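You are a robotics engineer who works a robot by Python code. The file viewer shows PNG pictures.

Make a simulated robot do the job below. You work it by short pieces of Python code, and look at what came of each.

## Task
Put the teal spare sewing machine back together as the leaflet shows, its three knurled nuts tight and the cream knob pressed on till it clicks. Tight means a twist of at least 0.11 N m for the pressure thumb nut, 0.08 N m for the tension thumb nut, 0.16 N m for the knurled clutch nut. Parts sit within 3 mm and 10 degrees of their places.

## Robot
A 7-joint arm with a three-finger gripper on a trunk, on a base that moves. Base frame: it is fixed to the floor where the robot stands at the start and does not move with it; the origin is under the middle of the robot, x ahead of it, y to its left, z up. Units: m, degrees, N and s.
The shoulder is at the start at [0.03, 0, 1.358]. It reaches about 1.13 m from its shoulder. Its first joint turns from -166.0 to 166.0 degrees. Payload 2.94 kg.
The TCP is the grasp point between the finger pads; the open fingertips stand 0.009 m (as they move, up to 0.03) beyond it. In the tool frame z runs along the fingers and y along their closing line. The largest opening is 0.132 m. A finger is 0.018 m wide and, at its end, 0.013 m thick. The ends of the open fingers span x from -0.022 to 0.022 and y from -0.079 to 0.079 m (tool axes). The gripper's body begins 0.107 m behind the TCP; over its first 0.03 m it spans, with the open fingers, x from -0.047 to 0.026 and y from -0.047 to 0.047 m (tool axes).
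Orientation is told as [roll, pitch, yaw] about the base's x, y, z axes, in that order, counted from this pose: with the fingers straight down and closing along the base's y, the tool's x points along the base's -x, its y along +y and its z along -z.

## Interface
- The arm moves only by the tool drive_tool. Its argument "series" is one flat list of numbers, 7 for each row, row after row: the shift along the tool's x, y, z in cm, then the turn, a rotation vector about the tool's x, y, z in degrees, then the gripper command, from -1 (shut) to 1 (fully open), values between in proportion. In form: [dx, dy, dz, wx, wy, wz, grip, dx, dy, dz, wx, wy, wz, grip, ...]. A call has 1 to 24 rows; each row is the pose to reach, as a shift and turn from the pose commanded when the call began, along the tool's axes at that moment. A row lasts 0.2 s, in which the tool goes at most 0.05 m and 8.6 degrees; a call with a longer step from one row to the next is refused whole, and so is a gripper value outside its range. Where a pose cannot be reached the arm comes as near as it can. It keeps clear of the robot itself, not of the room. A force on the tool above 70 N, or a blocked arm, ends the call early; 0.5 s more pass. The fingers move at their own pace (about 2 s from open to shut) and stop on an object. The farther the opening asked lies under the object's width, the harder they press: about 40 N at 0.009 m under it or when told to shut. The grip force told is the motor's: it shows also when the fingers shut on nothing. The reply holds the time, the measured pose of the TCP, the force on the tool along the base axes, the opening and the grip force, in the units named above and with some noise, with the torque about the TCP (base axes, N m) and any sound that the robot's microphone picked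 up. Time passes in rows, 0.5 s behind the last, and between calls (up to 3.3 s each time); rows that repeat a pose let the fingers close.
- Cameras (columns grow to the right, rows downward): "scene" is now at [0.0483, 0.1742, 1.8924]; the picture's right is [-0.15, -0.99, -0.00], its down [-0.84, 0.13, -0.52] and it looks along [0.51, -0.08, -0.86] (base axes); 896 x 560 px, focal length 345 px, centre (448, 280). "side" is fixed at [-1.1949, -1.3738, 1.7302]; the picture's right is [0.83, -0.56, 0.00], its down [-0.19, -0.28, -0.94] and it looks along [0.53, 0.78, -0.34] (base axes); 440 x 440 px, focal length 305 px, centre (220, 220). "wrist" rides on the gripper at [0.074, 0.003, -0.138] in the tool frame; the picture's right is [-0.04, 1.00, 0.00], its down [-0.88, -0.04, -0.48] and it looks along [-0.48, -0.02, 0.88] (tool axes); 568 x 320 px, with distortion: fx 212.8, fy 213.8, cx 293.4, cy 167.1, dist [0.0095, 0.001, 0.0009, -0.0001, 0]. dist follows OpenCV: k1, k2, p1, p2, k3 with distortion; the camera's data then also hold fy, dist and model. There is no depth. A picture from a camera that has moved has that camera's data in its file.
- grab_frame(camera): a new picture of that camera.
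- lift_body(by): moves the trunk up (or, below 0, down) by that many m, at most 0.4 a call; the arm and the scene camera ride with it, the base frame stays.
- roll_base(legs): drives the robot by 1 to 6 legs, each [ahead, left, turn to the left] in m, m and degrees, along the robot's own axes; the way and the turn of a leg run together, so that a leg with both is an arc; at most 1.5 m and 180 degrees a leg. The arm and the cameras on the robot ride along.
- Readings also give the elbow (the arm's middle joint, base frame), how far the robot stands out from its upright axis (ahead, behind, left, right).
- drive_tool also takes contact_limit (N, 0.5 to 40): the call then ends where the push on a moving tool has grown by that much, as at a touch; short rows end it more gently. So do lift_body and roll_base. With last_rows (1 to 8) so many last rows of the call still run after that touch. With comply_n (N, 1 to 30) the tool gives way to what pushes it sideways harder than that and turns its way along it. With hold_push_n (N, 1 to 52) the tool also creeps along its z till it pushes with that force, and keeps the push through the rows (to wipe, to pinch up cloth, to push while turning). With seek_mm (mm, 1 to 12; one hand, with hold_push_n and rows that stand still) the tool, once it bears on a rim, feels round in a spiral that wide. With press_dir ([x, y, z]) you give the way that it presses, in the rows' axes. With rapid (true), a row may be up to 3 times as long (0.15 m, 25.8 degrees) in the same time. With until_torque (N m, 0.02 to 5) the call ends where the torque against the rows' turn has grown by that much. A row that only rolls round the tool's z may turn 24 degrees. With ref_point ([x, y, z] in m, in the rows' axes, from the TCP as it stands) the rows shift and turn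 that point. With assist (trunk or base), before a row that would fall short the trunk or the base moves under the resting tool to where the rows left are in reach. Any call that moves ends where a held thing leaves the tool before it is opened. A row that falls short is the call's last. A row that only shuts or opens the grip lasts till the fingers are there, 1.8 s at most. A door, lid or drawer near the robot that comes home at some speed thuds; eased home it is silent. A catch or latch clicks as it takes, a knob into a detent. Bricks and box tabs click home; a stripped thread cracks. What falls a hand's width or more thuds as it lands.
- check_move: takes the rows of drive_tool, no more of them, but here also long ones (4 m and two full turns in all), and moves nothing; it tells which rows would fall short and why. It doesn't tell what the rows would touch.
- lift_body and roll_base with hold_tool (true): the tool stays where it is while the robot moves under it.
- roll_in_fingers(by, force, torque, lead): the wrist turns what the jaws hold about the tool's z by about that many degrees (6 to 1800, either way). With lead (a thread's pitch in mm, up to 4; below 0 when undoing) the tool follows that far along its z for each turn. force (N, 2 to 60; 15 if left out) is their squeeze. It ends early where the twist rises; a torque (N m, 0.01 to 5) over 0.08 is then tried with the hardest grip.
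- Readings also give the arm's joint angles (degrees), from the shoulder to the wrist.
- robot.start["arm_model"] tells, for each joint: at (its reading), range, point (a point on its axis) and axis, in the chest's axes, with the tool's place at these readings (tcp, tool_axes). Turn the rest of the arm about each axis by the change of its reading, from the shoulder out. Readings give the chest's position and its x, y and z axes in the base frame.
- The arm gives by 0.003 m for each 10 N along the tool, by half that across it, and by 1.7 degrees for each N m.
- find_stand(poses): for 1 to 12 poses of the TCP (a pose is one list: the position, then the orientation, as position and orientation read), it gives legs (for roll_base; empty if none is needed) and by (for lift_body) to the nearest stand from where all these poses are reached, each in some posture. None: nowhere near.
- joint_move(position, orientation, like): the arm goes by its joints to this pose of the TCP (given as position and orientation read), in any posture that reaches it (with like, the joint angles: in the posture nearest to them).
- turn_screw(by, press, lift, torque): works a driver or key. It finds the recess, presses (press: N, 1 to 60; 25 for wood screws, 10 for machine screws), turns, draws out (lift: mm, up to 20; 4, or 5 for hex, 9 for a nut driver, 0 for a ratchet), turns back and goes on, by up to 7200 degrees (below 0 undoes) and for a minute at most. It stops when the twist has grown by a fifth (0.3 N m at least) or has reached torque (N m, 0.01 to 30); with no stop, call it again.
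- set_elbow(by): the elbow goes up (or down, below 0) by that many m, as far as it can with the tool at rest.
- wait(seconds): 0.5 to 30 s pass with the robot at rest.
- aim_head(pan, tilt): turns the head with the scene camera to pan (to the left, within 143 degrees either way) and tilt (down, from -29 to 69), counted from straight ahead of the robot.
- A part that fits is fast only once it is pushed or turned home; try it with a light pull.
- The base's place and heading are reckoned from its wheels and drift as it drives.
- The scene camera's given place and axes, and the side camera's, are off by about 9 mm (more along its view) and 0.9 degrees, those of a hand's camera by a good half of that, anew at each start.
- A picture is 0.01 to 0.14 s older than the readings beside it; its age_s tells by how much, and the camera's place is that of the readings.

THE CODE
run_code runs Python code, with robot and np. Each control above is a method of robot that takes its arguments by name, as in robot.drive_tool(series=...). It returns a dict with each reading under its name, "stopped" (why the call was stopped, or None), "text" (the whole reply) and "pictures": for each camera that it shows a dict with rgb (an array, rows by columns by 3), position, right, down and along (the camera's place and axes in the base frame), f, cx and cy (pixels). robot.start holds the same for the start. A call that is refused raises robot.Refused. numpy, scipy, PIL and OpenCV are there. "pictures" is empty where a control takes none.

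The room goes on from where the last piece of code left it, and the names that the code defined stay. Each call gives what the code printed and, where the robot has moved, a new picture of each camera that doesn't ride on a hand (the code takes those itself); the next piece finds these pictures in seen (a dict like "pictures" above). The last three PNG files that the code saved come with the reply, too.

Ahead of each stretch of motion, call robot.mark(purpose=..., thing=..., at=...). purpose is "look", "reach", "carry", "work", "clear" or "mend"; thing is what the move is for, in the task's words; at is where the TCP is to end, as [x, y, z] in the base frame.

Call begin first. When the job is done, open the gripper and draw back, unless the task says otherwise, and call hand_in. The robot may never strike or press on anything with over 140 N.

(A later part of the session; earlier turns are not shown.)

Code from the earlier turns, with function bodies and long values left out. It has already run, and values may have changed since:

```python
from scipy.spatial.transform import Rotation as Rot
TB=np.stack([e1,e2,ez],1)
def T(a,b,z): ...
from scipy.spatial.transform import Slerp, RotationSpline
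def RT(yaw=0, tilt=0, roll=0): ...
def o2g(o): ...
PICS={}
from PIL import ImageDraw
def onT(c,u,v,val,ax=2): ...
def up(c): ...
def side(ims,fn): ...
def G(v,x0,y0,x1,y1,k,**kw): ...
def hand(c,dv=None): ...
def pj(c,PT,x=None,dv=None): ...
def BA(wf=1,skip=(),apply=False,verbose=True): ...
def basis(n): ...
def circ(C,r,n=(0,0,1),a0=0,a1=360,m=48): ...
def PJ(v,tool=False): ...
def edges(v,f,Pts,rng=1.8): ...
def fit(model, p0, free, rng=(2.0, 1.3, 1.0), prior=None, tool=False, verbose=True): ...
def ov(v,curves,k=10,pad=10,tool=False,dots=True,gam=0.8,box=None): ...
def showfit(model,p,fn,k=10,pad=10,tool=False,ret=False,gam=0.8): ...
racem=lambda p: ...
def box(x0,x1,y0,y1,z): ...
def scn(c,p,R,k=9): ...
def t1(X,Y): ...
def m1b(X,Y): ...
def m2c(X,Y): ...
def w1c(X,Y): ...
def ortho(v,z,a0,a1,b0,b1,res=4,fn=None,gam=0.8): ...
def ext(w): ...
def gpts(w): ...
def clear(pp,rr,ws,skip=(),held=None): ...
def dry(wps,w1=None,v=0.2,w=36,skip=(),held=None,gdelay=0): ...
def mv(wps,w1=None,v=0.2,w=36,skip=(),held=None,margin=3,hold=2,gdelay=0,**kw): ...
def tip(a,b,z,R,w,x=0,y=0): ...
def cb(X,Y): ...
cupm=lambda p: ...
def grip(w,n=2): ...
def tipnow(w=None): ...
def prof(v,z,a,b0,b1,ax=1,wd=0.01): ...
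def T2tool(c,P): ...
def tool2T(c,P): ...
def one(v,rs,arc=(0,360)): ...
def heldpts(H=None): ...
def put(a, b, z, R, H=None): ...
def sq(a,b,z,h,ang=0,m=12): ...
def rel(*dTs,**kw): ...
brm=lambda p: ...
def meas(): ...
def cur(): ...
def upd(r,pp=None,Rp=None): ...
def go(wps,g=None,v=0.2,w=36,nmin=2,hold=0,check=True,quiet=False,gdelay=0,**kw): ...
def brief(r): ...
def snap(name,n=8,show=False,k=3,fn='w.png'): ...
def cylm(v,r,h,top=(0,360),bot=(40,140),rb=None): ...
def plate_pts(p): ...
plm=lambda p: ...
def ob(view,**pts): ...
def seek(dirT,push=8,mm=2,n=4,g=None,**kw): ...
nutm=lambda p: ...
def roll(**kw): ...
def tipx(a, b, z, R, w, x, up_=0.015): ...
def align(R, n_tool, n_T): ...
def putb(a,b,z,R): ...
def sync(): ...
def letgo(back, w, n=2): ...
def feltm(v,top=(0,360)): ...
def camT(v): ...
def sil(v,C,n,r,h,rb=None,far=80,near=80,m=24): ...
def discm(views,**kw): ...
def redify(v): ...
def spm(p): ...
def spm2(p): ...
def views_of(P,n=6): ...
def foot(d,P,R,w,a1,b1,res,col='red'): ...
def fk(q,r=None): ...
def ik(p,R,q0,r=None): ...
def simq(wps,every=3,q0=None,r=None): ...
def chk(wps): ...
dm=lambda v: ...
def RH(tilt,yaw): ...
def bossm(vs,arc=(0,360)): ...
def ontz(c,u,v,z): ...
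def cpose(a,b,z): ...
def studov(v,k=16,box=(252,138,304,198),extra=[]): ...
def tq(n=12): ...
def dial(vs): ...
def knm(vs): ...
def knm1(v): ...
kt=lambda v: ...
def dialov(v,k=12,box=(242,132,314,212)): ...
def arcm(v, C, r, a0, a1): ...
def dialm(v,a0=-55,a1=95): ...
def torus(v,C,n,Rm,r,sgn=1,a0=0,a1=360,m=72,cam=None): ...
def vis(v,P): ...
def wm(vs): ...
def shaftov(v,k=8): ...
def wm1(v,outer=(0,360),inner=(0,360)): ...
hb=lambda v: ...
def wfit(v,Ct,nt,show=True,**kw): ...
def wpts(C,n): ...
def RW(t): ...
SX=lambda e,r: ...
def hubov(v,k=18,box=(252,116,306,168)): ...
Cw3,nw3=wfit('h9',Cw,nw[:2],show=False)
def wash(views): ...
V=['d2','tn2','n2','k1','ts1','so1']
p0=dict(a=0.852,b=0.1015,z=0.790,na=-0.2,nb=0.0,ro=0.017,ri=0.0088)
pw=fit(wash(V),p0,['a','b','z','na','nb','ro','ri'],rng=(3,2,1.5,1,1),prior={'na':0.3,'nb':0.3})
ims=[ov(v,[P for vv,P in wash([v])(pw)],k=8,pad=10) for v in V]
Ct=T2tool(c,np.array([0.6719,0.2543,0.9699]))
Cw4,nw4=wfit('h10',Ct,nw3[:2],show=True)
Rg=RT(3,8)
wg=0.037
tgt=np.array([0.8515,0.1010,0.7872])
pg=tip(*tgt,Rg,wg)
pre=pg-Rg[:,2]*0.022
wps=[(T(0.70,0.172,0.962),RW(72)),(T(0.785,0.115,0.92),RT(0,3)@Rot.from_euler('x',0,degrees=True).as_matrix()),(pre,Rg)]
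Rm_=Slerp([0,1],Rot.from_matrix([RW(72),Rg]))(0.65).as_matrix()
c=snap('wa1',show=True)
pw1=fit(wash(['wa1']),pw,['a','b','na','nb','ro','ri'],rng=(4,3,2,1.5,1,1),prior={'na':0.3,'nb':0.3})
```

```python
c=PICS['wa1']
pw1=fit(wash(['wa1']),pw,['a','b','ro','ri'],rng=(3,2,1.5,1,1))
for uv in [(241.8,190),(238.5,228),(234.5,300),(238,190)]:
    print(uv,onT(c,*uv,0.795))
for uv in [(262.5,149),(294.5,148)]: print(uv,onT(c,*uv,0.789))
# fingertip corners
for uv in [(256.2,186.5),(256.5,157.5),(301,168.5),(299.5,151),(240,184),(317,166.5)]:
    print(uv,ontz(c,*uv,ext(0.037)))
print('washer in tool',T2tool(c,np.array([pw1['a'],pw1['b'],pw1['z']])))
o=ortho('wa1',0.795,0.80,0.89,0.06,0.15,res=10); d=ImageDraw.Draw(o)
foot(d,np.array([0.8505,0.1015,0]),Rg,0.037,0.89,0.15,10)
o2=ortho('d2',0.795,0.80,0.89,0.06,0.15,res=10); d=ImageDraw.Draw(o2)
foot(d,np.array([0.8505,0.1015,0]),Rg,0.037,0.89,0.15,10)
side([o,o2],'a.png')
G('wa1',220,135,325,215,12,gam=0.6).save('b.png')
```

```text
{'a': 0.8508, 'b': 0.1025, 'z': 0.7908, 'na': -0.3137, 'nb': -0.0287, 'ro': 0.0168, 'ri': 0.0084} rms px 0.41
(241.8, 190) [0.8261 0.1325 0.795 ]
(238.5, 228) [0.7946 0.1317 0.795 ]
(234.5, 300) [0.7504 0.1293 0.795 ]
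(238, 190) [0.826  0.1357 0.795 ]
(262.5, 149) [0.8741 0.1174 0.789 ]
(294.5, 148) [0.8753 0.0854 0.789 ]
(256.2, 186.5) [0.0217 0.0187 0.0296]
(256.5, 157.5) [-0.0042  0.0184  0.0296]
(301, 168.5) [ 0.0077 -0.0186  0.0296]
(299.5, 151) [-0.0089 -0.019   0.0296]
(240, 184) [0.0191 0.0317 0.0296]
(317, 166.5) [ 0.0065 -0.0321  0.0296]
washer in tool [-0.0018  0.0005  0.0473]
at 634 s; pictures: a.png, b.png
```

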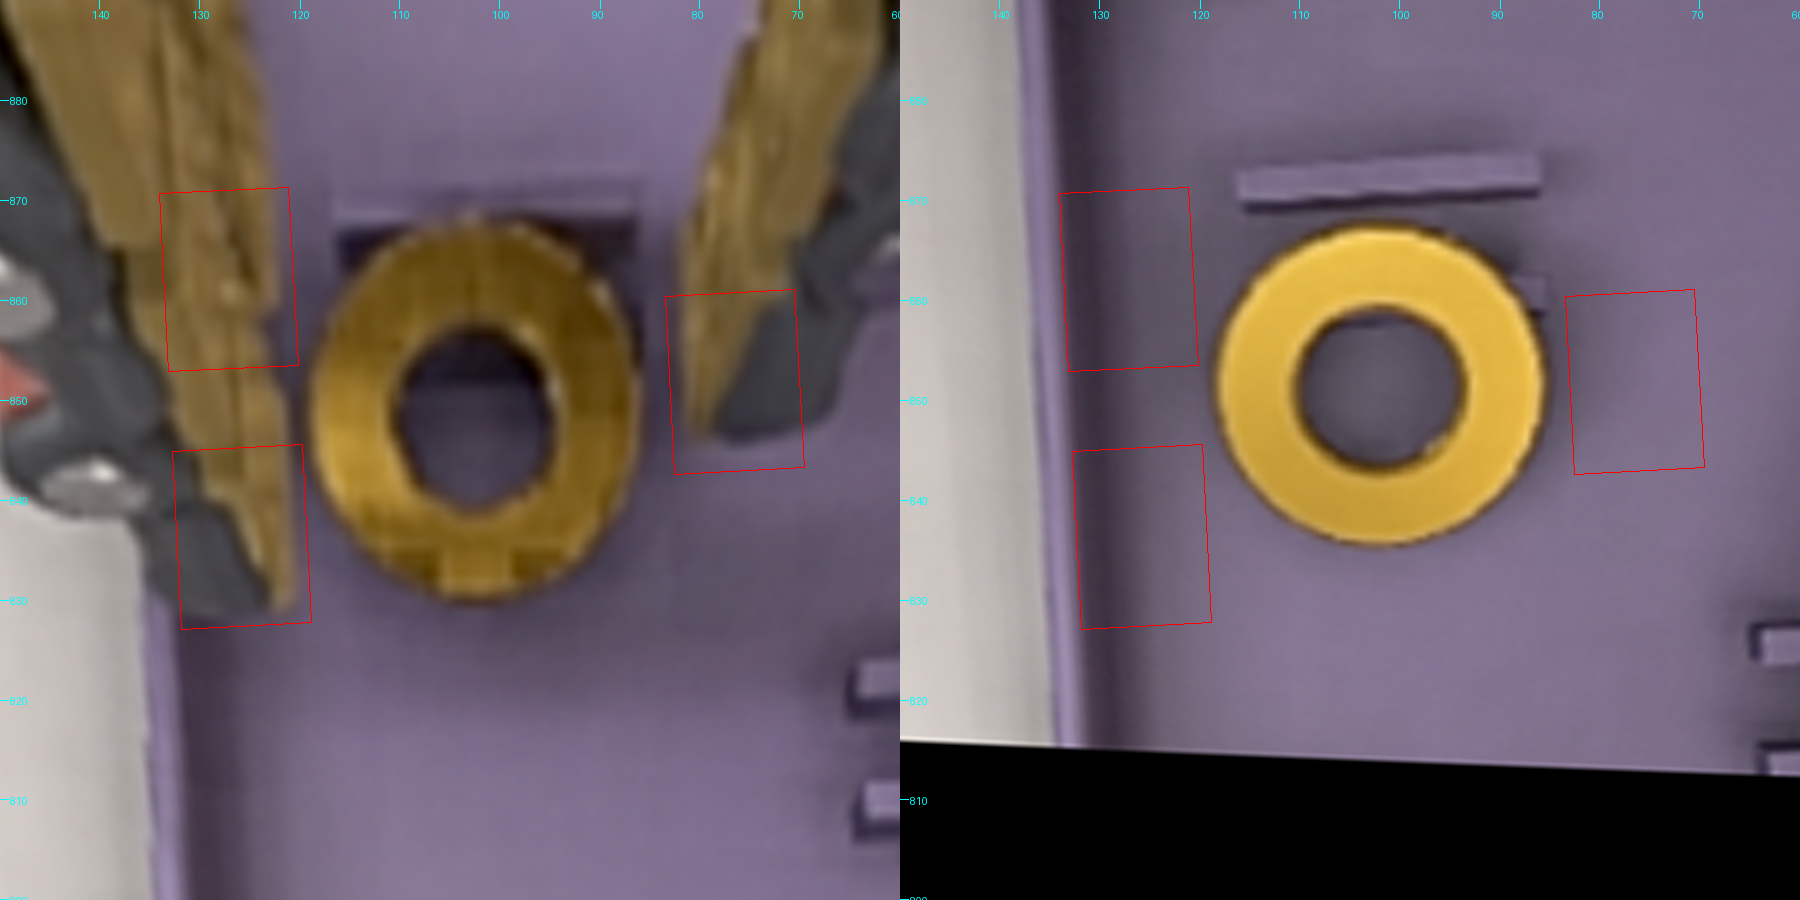

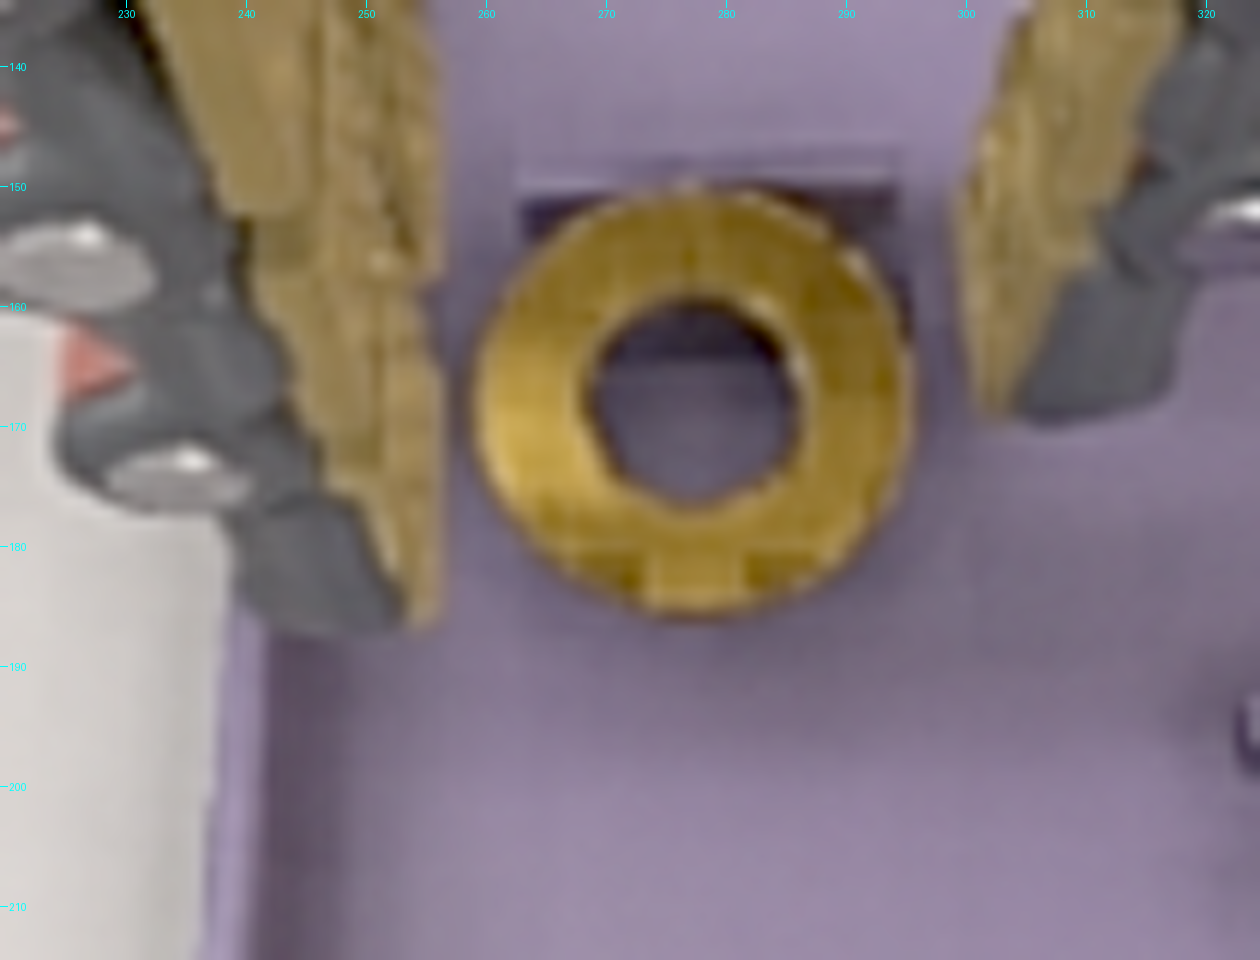

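```python
Wc=np.array([pw1['a'],pw1['b'],pw1['z']])
R=cur()[1]
pg=T(*Wc)-R@np.array([-0.0015,0.0014,ext(0.037)-0.0036])
r=go([(pg-R[:,2]*0.011,R)],v=0.04,hold=1,check=False)
c=snap('wa2')
pw2=fit(wash(['wa2']),pw1,['a','b'],rng=(3,2,1.5,1,1))
print('washer in tool',T2tool(c,np.array([pw2['a'],pw2['b'],pw2['z']])))
ov('wa2',[P for vv,P in wash(['wa2'])(pw2)],k=11,pad=35,gam=0.6).save('a.png')
```

```text
t 635.8 T [0.8441 0.1005 0.8285] rpy [0.2, -8.3, -18.4] FT [ 0.6  0.3 -0.4] MT [-0.    0.01 -0.01] open 0.0374 gf 0.1 q [16.0, 39.4, 0.9, 98.0, 0.1, 33.2, 2.4] elb [0.5  0.07 1.38]
snap wa2 cam-tcp [ 0.1  0.3 -1.3] est-cmd [-0.  0. -0.] tip [0.8483 0.101  0.7985]
{'a': 0.8509, 'b': 0.1027, 'z': 0.7908, 'na': -0.3137, 'nb': -0.0287, 'ro': 0.0168, 'ri': 0.0084} rms px 0.45
washer in tool [-0.0016  0.0015  0.0377]
at 636 s; pictures: scene, side, a.png
```

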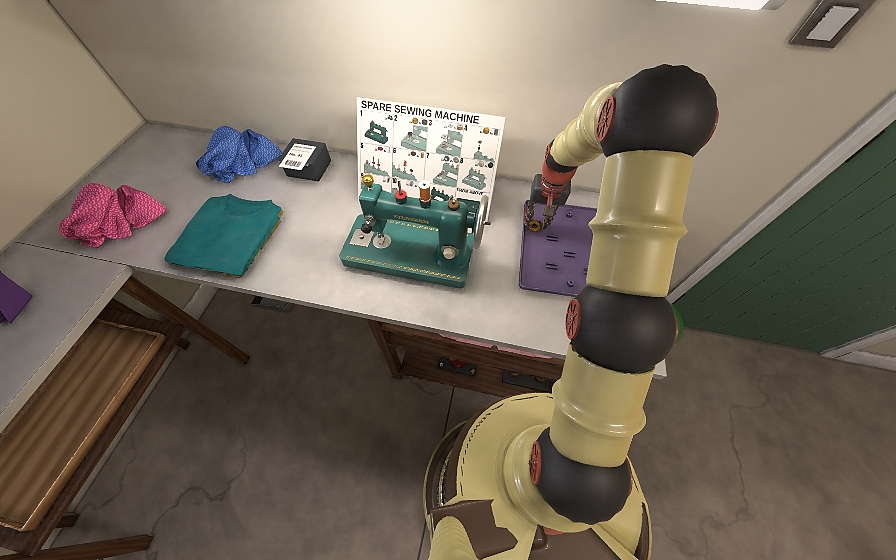

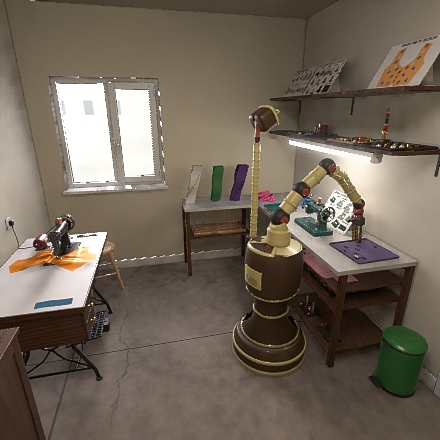

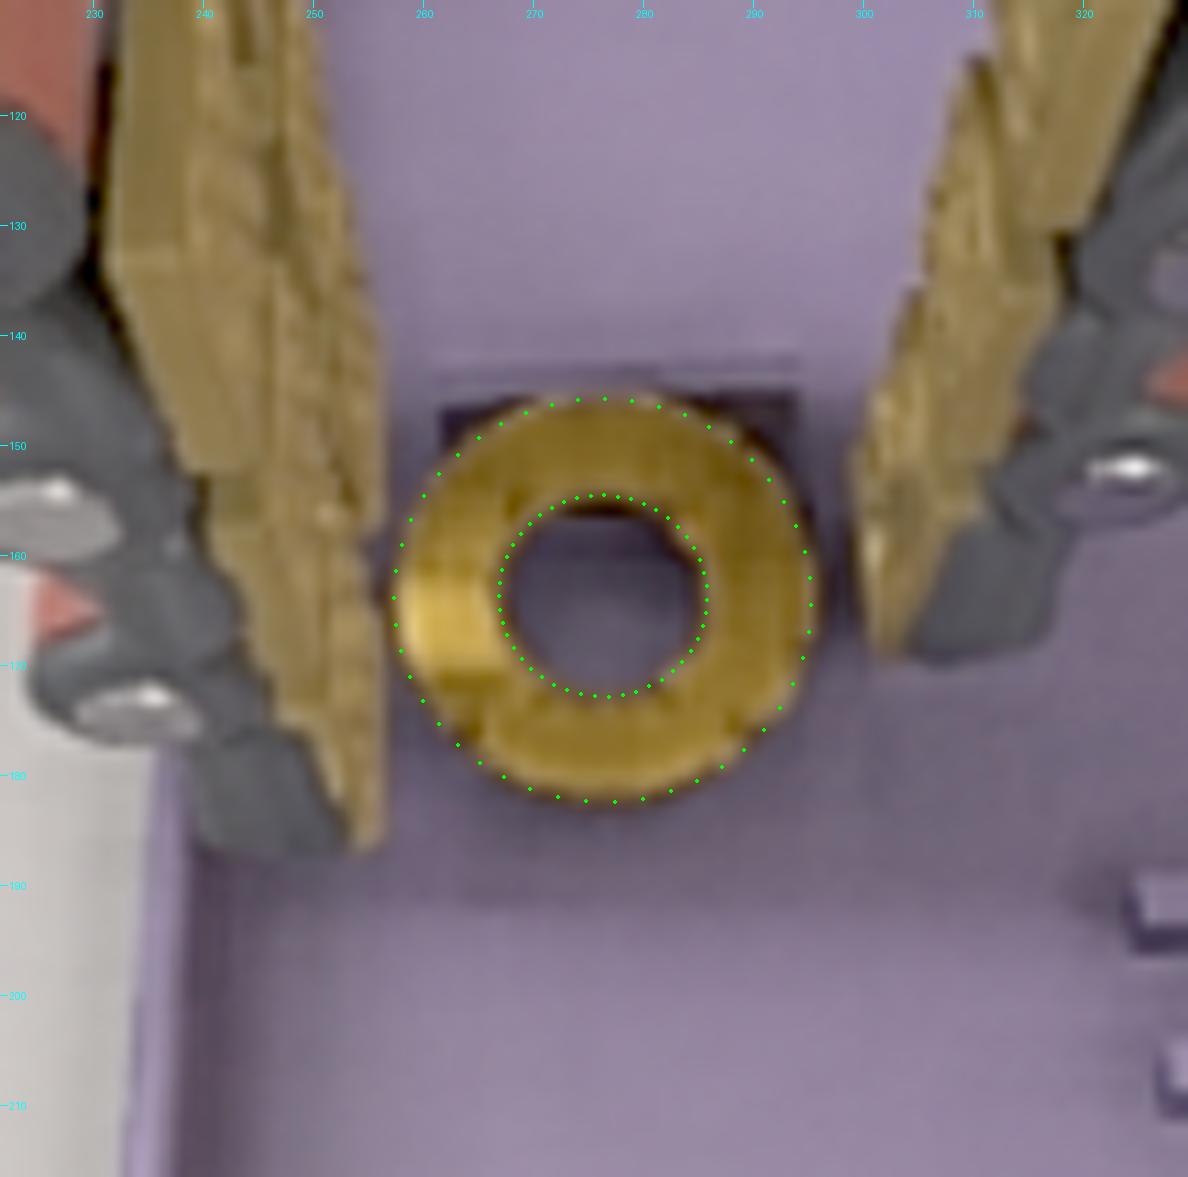

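```python
p,R=cur()
r=go([(p+R[:,2]*0.0125+R[:,1]*0.0002,R)],v=0.012,check=False,contact_limit=2)
c=snap('wa3')
pw3=fit(wash(['wa3']),pw2,['a','b'],rng=(3,2,1.5,1,1))
print('washer in tool',T2tool(c,np.array([pw3['a'],pw3['b'],pw3['z']])))
ov('wa3',[P for vv,P in wash(['wa3'])(pw3)],k=11,pad=35,gam=0.6).save('a.png')
```

```text
t 637.8 T [0.847  0.0995 0.8169] rpy [0.2, -8.3, -18.4] FT [-0.1  0.5 -0.2] MT [ 0.    0.   -0.01] open 0.0374 gf 0.0 q [16.1, 40.2, 1.2, 97.4, 0.1, 32.5, 2.3] elb [0.5  0.07 1.37]
   >> stopped in row 7: the force on the tool changed by as much as was asked; the commanded pose now lies on the row's line, as far along as the tool got
snap wa3 cam-tcp [0.2 0.7 0.7] est-cmd [0.1 0.3 0.3] tip [0.8513 0.1002 0.7879]
{'a': 0.8504, 'b': 0.1016, 'z': 0.7908, 'na': -0.3137, 'nb': -0.0287, 'ro': 0.0168, 'ri': 0.0084} rms px 0.38
washer in tool [0.0005 0.0015 0.0267]
at 638 s; pictures: scene, side, a.png
```

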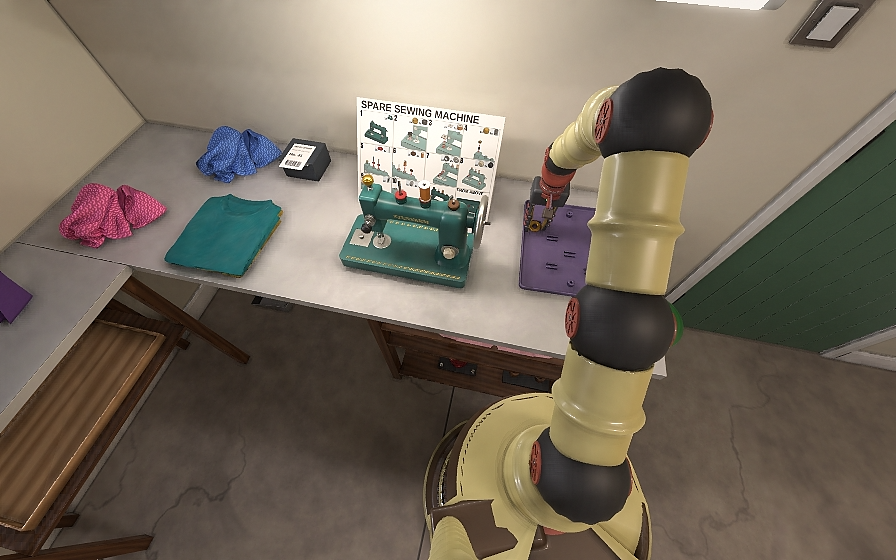

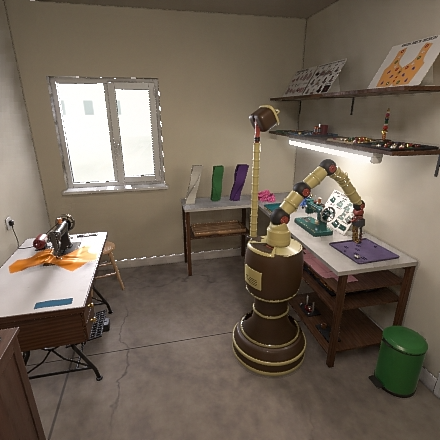

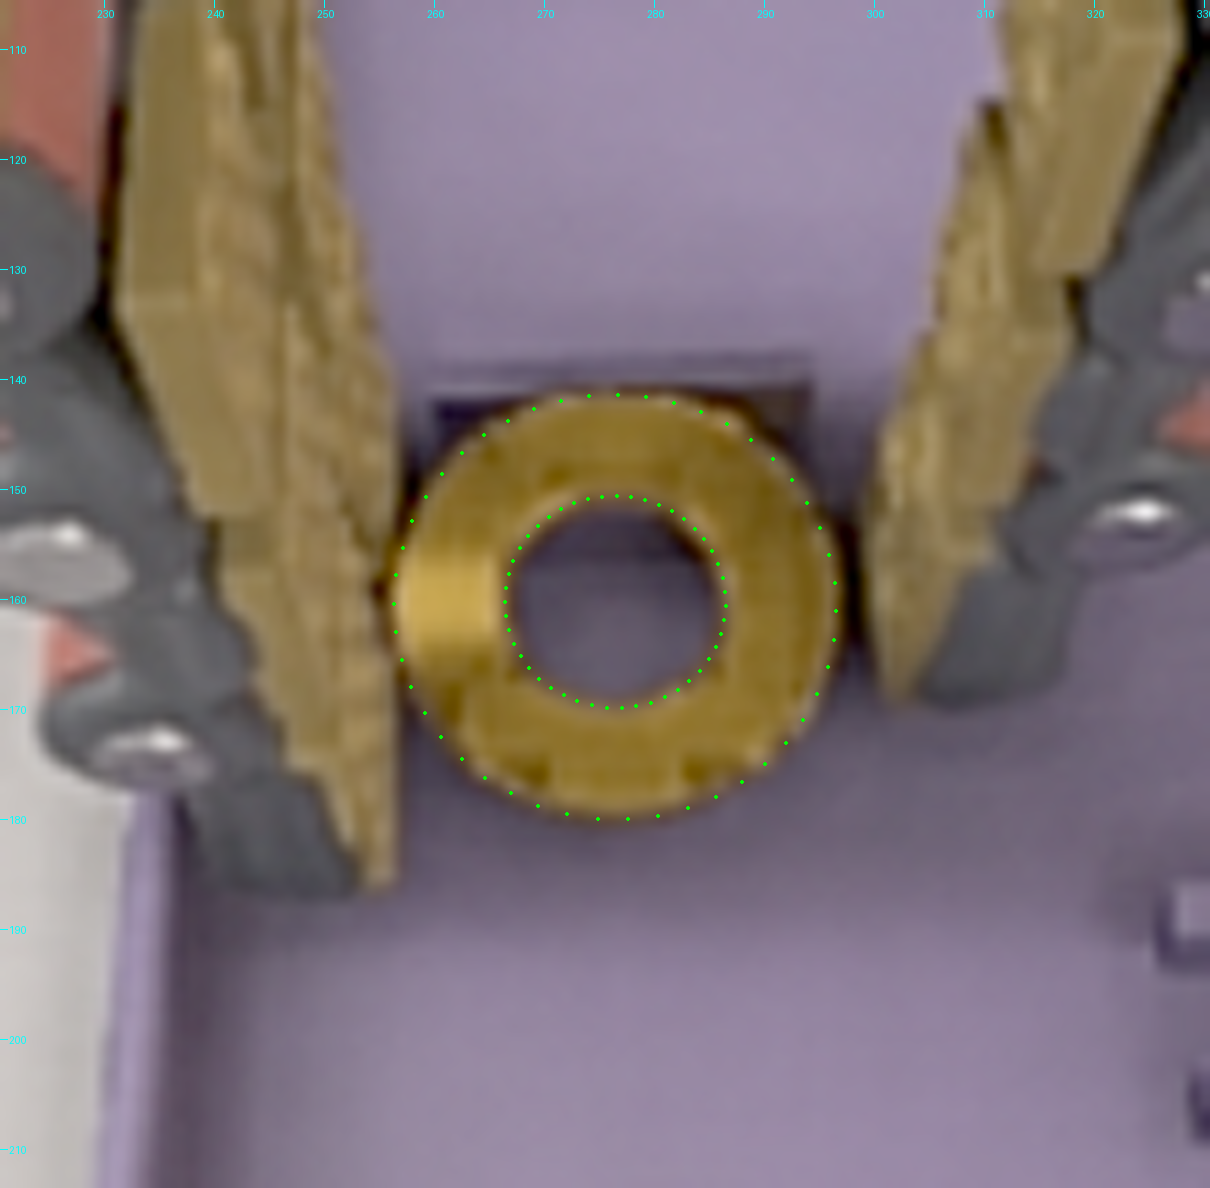

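```python
p,R=cur()
r=go([(p+T(-0.0013,0.0010,-0.0005),R)],g=o2g(0.0295),v=0.01,check=False,hold=4)
c=snap('wa4')
def washT(v):
    def m(p):
        c=PICS[v]; C=tool2T(c,[p['x'],p['y'],p['z']]); n=(hand(c)[1]@np.array([p['nx'],p['ny'],-1.]))@TB; n/=np.linalg.norm(n)
        return [(v,circ(C,p[k],n)) for k in ('ro','ri')]
    return m
ph=dict(x=-0.0005,y=0.0003,z=0.0265,nx=0.165,ny=-0.01,ro=0.0168,ri=0.0084)
ph=fit(washT('wa4'),ph,['x','y'],rng=(3,2,1.5,1,1))
ov('wa4',[P for vv,P in washT('wa4')(ph)],k=11,pad=35,gam=0.6).save('a.png')
```

```text
t 639.5 T [0.845  0.1007 0.8166] rpy [0.3, -8.2, -18.4] FT [ 0.  -0.4  2.2] MT [-0.    0.03  0.05] open 0.033 gf 13.7 q [15.9, 40.2, 1.3, 97.5, 0.0, 32.4, 2.5] elb [0.5  0.07 1.37]
snap wa4 cam-tcp [ 0.5 -0.1 -0.5] est-cmd [-0.1 -0.1 -0.3] tip [0.8496 0.1011 0.7869]
{'x': -0.0007, 'y': 0.0006, 'z': 0.0265, 'nx': 0.165, 'ny': -0.01, 'ro': 0.0168, 'ri': 0.0084} rms px 0.42
at 640 s; pictures: scene, side, a.png
```

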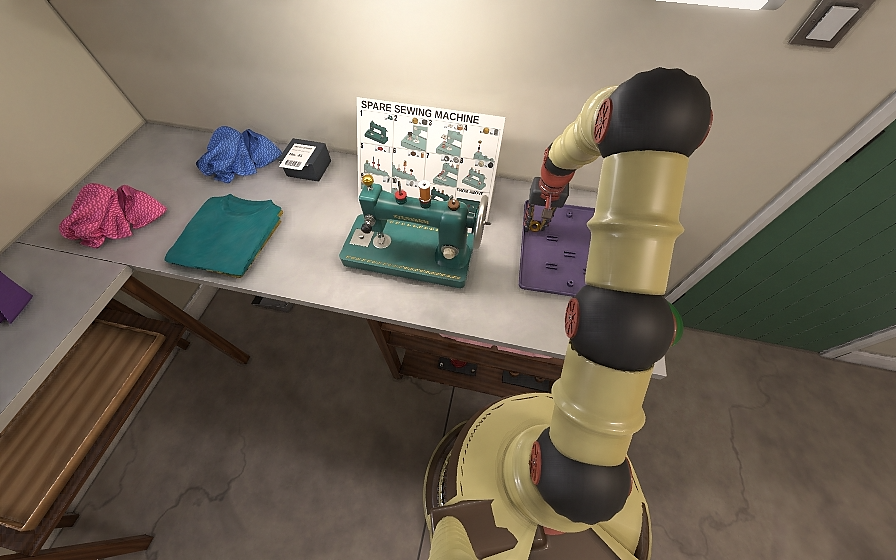

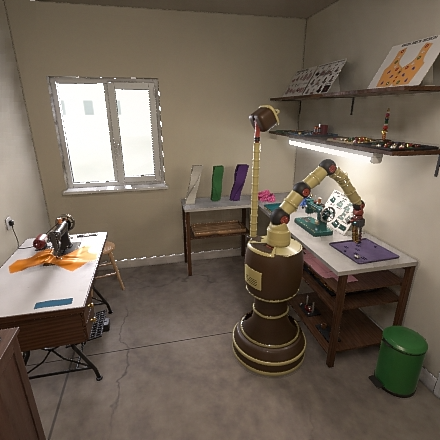

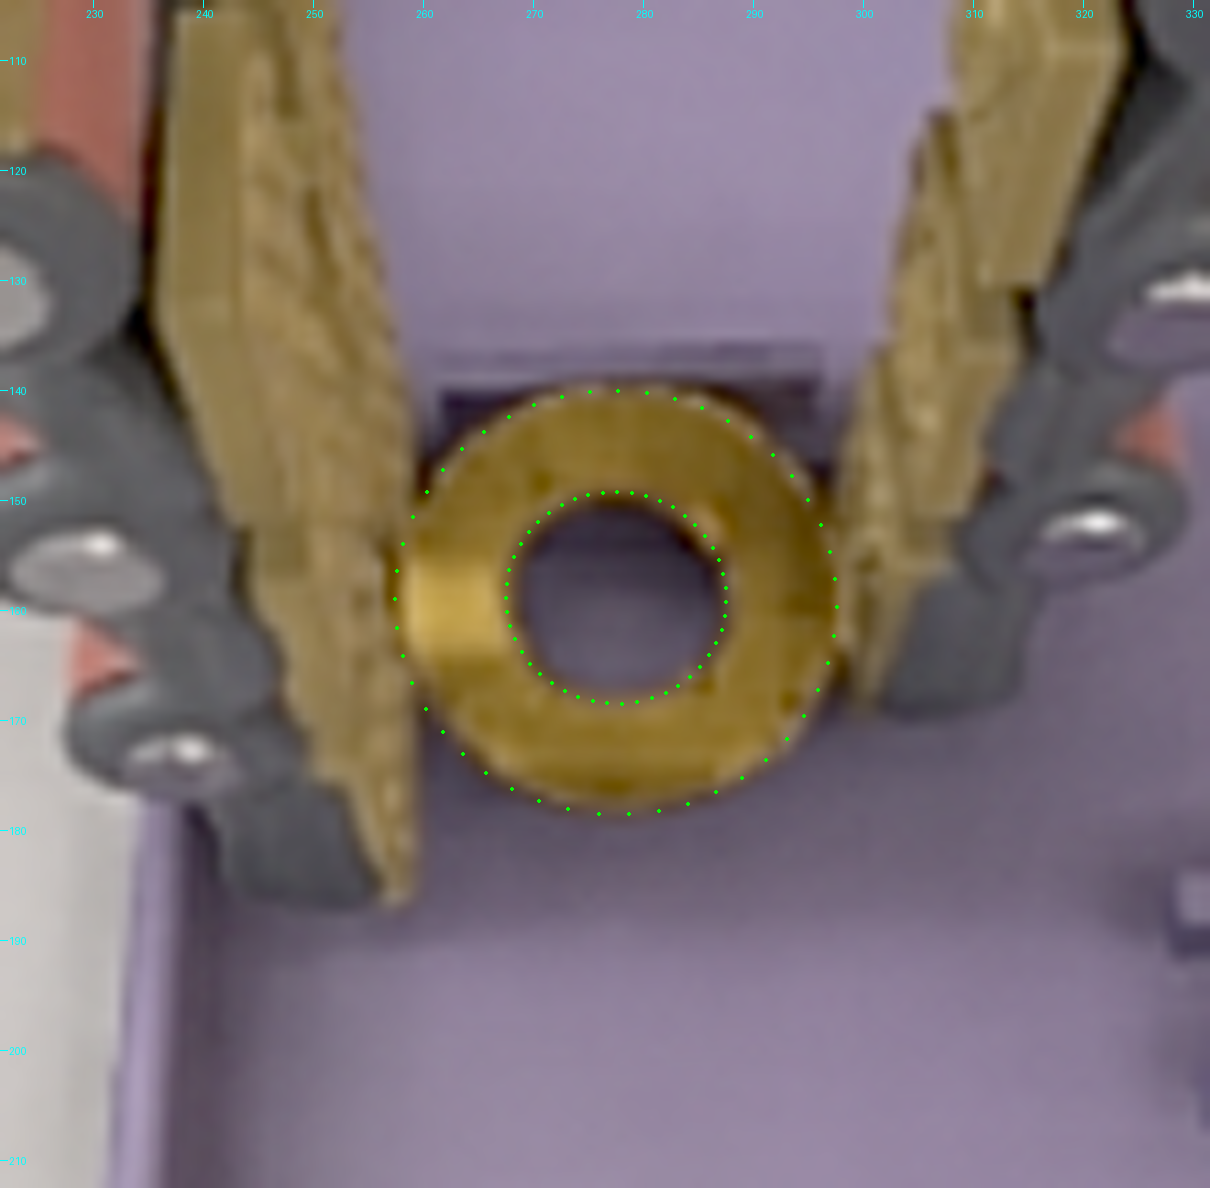

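```python
robot.mark(purpose='carry',thing='brass washer',at=[float(a) for a in T(0.6725,0.222,0.9697)])
p,R=cur()
r=go([(p+T(-0.002,-0.001,0.015),R),(p+T(-0.012,0.0,0.04),R)],v=0.1,check=False,hold=1)
c=snap('wa5')
ph=fit(washT('wa5'),ph,['x','y'],rng=(2,1.5,1,1))
ph2=fit(washT('wa5'),ph,['x','y','nx','ny','ro','ri'],rng=(1.5,1,1),prior={'nx':0.1,'ny':0.05})
side([ov('wa5',[P for vv,P in washT('wa5')(ph)],k=12,pad=18,gam=0.6),ov('wa5',[P for vv,P in washT('wa5')(ph2)],k=12,pad=18,gam=0.6)],'a.png')
```

```text
t 640.6 T [0.8334 0.1007 0.8549] rpy [0.3, -8.2, -18.4] FT [-0.1  1.3  1.4] MT [-0.02 -0.03 -0.02] open 0.0335 gf 0.1 q [15.9, 36.0, 0.8, 99.5, 0.0, 35.1, 2.5] elb [0.48 0.07 1.39]
snap wa5 cam-tcp [0.4 0.  2.2] est-cmd [0.3 0.  0.4] tip [0.8379 0.1011 0.8265]
{'x': -0.0016, 'y': 0.0014, 'z': 0.0265, 'nx': 0.165, 'ny': -0.01, 'ro': 0.0168, 'ri': 0.0084} rms px 0.21
{'x': -0.0017, 'y': 0.0015, 'z': 0.0265, 'nx': 0.1957, 'ny': -0.0114, 'ro': 0.0168, 'ri': 0.0086} rms px 0.2
at 641 s; pictures: scene, side, a.png
```

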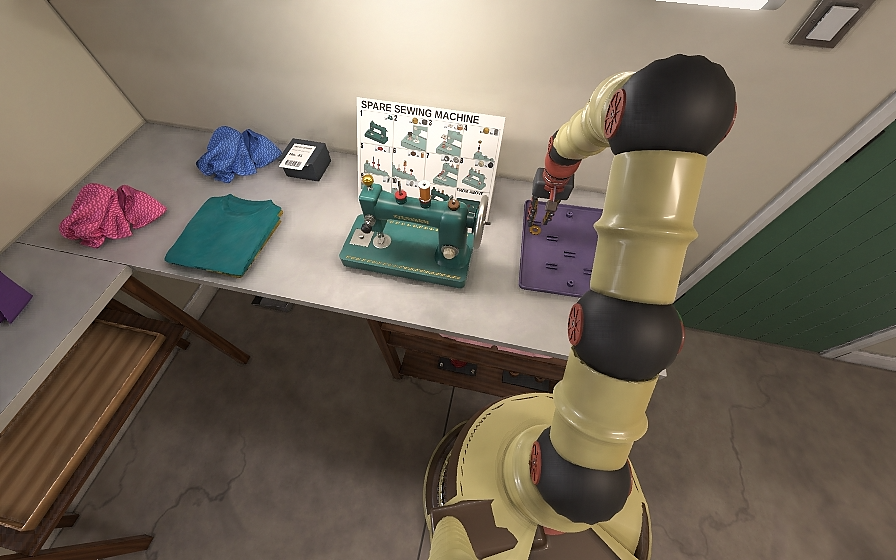

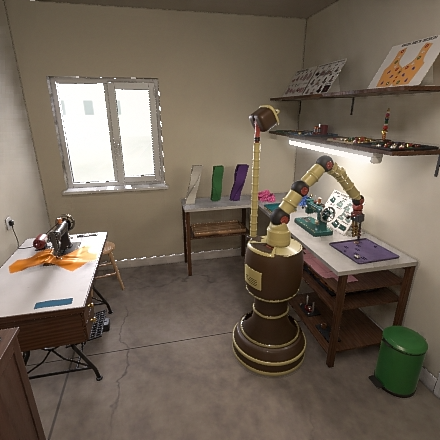

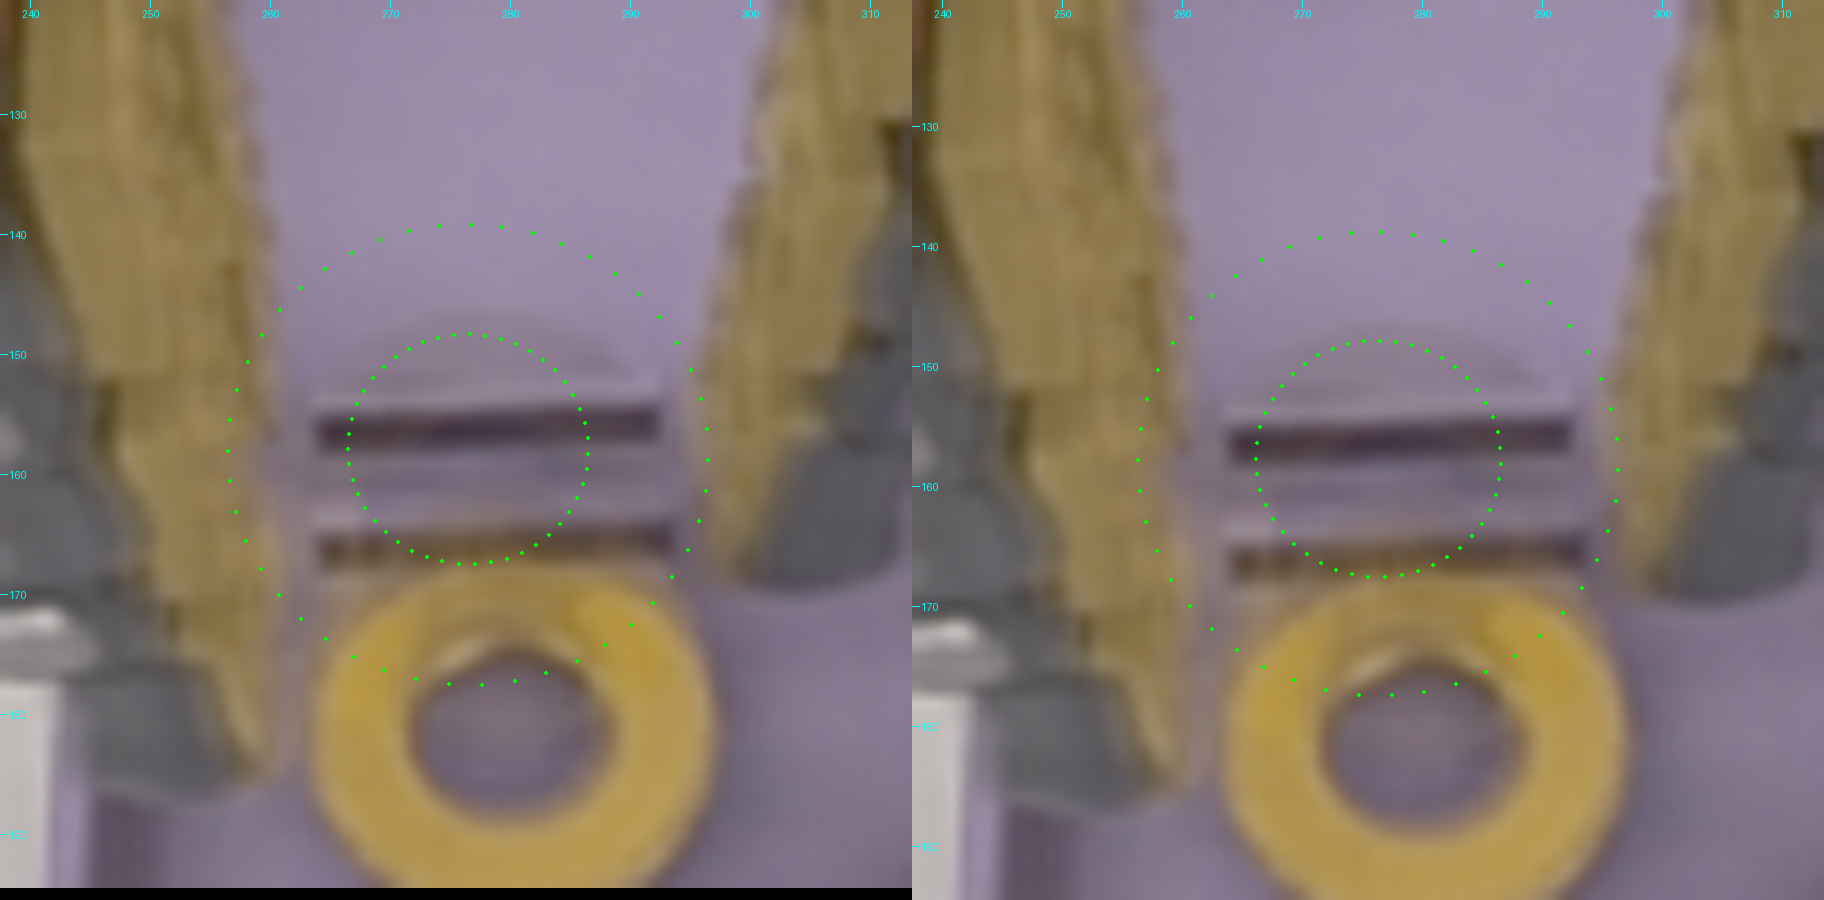

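```python
print(r['text'])
c=snap('wa6',show=True)
P0=onT(c,280,181,0.786); print(P0)
pw6=fit(wash(['wa6']),dict(a=P0[0],b=P0[1],z=0.786,na=0,nb=0,ro=0.0168,ri=0.0084),['a','b'],rng=(4,3,2,1.5,1,1))
pw6b=fit(wash(['wa6']),pw6,['a','b','ro','ri','na','nb'],rng=(2,1.5,1,1),prior={'na':0.3,'nb':0.3})
ov('wa6',[P for vv,P in wash(['wa6'])(pw6)],k=11,pad=35,gam=0.6).save('a.png')
print(robot.grab_frame(camera='wrist')['text'])
```

```text
time: 640.6
position: [0.8131, -0.2089, 0.8549]
orientation: [0.3, -8.2, -18.4]
contact_force: [0.4, 1.2, 1.4]
ft_torque: [-0.03, -0.02, -0.02]
opening: 0.0335
grasp_force: 0.1
joint angles: [15.9, 36.0, 0.8, 99.5, 0.0, 35.1, 2.5]
elbow: [0.469, -0.1118, 1.3933]
joints allow a turn about the tool's z of: [170.0, -170.0]
trunk travel left (down, up): [-0.124, 0.416]
robot x, y, heading: [0.1501, -0.0316, -0.1]
stands out: [0.697, 0.282, 0.273, 0.27]
chest position: [0.1569, -0.0312, 1.0589]
chest axes: [[1.0, 0.0006, -0.0052], [-0.0006, 1.0, 0.0004], [0.0052, -0.0004, 1.0]]
head pan, tilt: [-8.9, 58.6]
snap wa6 cam-tcp [ 0.3 -0.2  2.3] est-cmd [-0.1 -0.1  0.1] tip [0.8378 0.101  0.8266]
[0.8413 0.0992 0.786 ]
{'a': 0.8403, 'b': 0.0992, 'z': 0.786, 'na': 0.0, 'nb': 0.0, 'ro': 0.0168, 'ri': 0.0084} rms px 0.3
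{'a': 0.8403, 'b': 0.0992, 'z': 0.786, 'na': -0.0134, 'nb': 0.0143, 'ro': 0.0167, 'ri': 0.0087} rms px 0.2
taken
at 641 s; pictures: w.png, a.png
```

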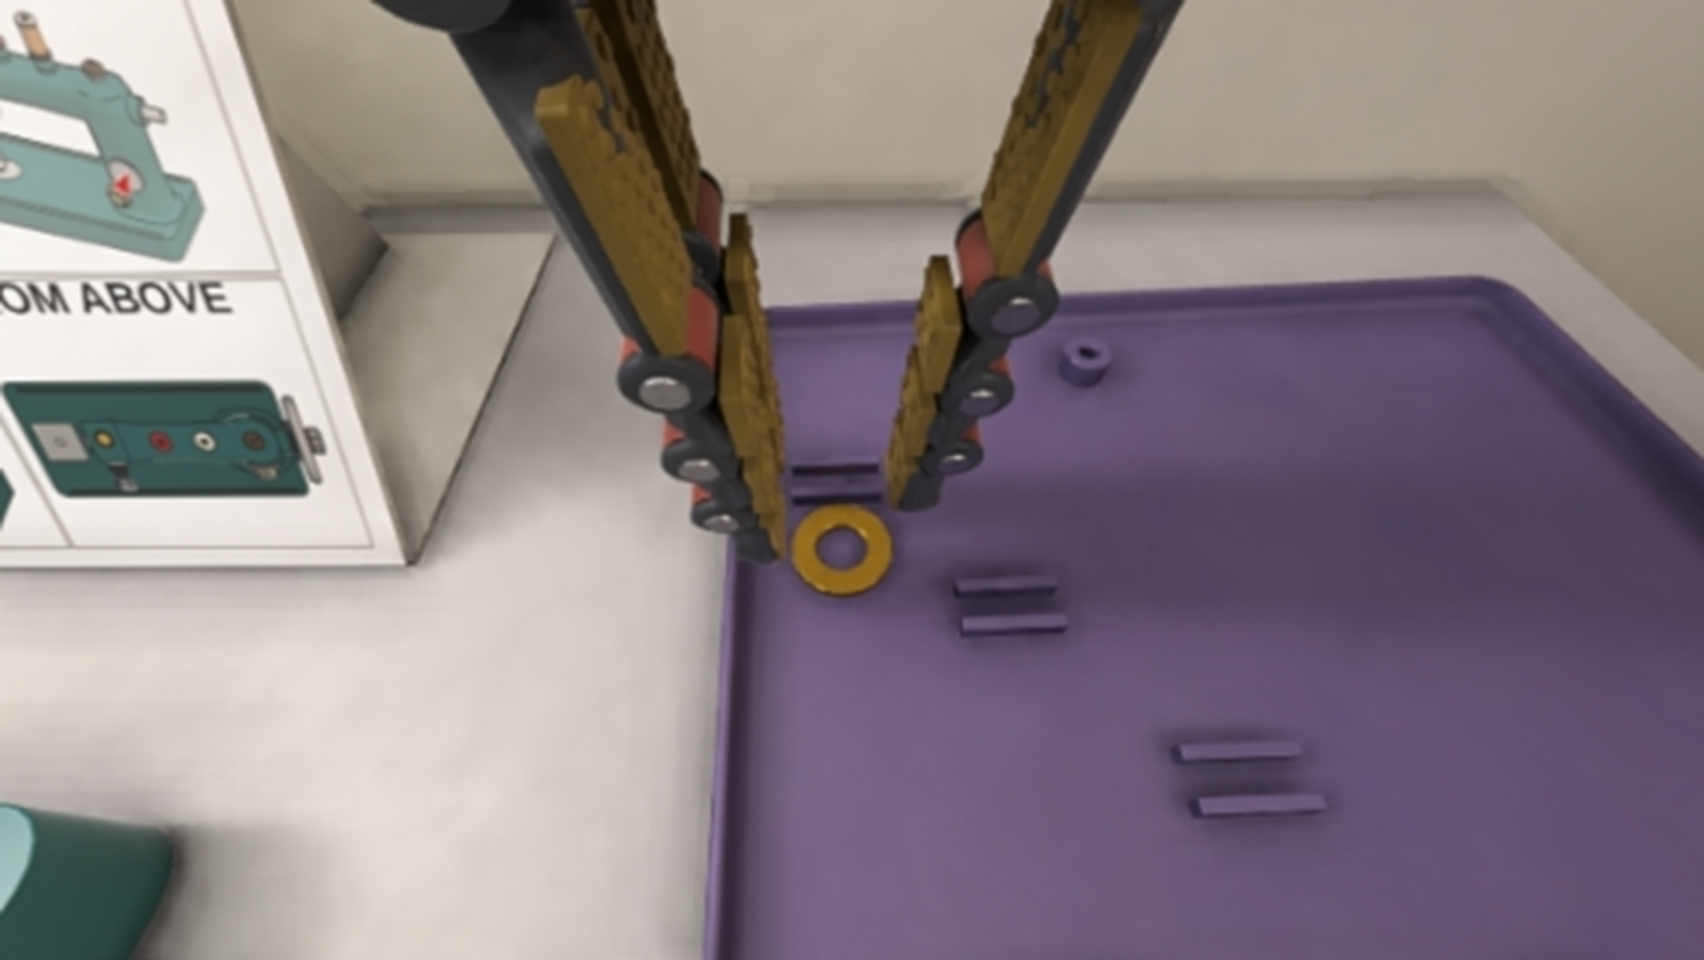

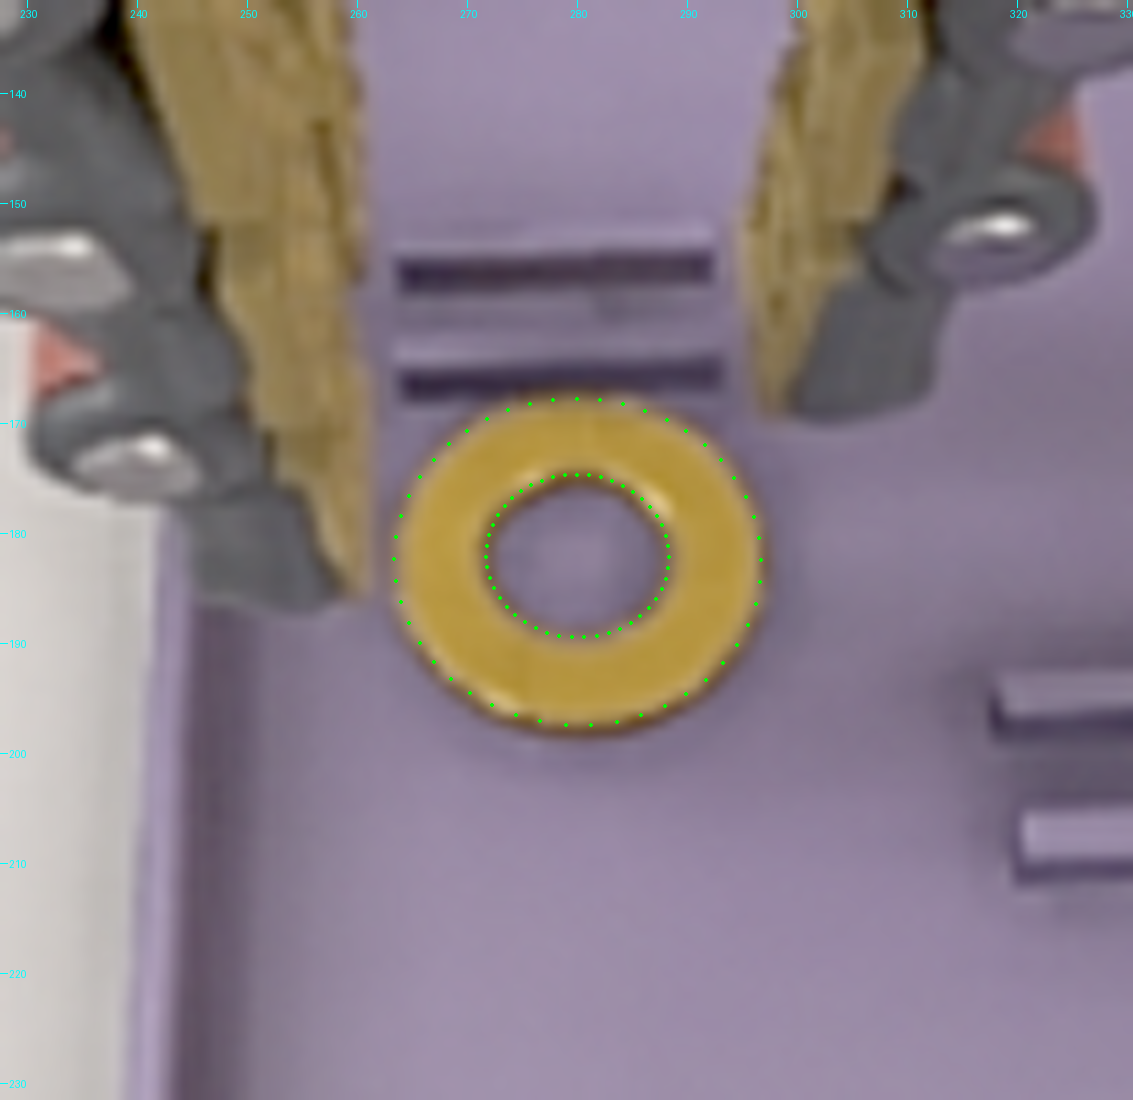

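```python
Wc=np.array([pw6['a'],pw6['b'],0.786])
Rg=RT(4,0); wg=0.0375
pg=tip(Wc[0]-0.0007,Wc[1]+0.0002,0.784,Rg,wg)
robot.mark(purpose='mend',thing='brass washer',at=[float(a) for a in pg])
r=mv([(pg+np.array([0,0,0.016]),Rg)],w1=wg,v=0.05,w=15,hold=2)
c=snap('wa7')
pw7=fit(wash(['wa7']),pw6,['a','b'],rng=(3,2,1.5,1,1))
print('washer in tool',T2tool(c,np.array([pw7['a'],pw7['b'],pw7['z']])))
ov('wa7',[P for vv,P in wash(['wa7'])(pw7)],k=11,pad=35,gam=0.6).save('a.png')
```

```text
clearance mm {'table': 21.0}
t 642.3 T [0.8395 0.0987 0.8293] rpy [-0.1, 0.1, -17.4] FT [0.1 0.4 0.4] MT [ 0.02 -0.    0.04] open 0.0372 gf 0.0 q [16.0, 42.6, -0.2, 92.0, -0.1, 45.3, 1.5] elb [0.51 0.07 1.36]
snap wa7 cam-tcp [-0.9  0.9  0.1] est-cmd [-0.5  0.1 -0.1] tip [0.839  0.0991 0.7998]
{'a': 0.8405, 'b': 0.0987, 'z': 0.786, 'na': 0.0, 'nb': 0.0, 'ro': 0.0168, 'ri': 0.0084} rms px 0.31
washer in tool [-0.0015 -0.0004  0.0434]
at 642 s; pictures: scene, side, a.png
```

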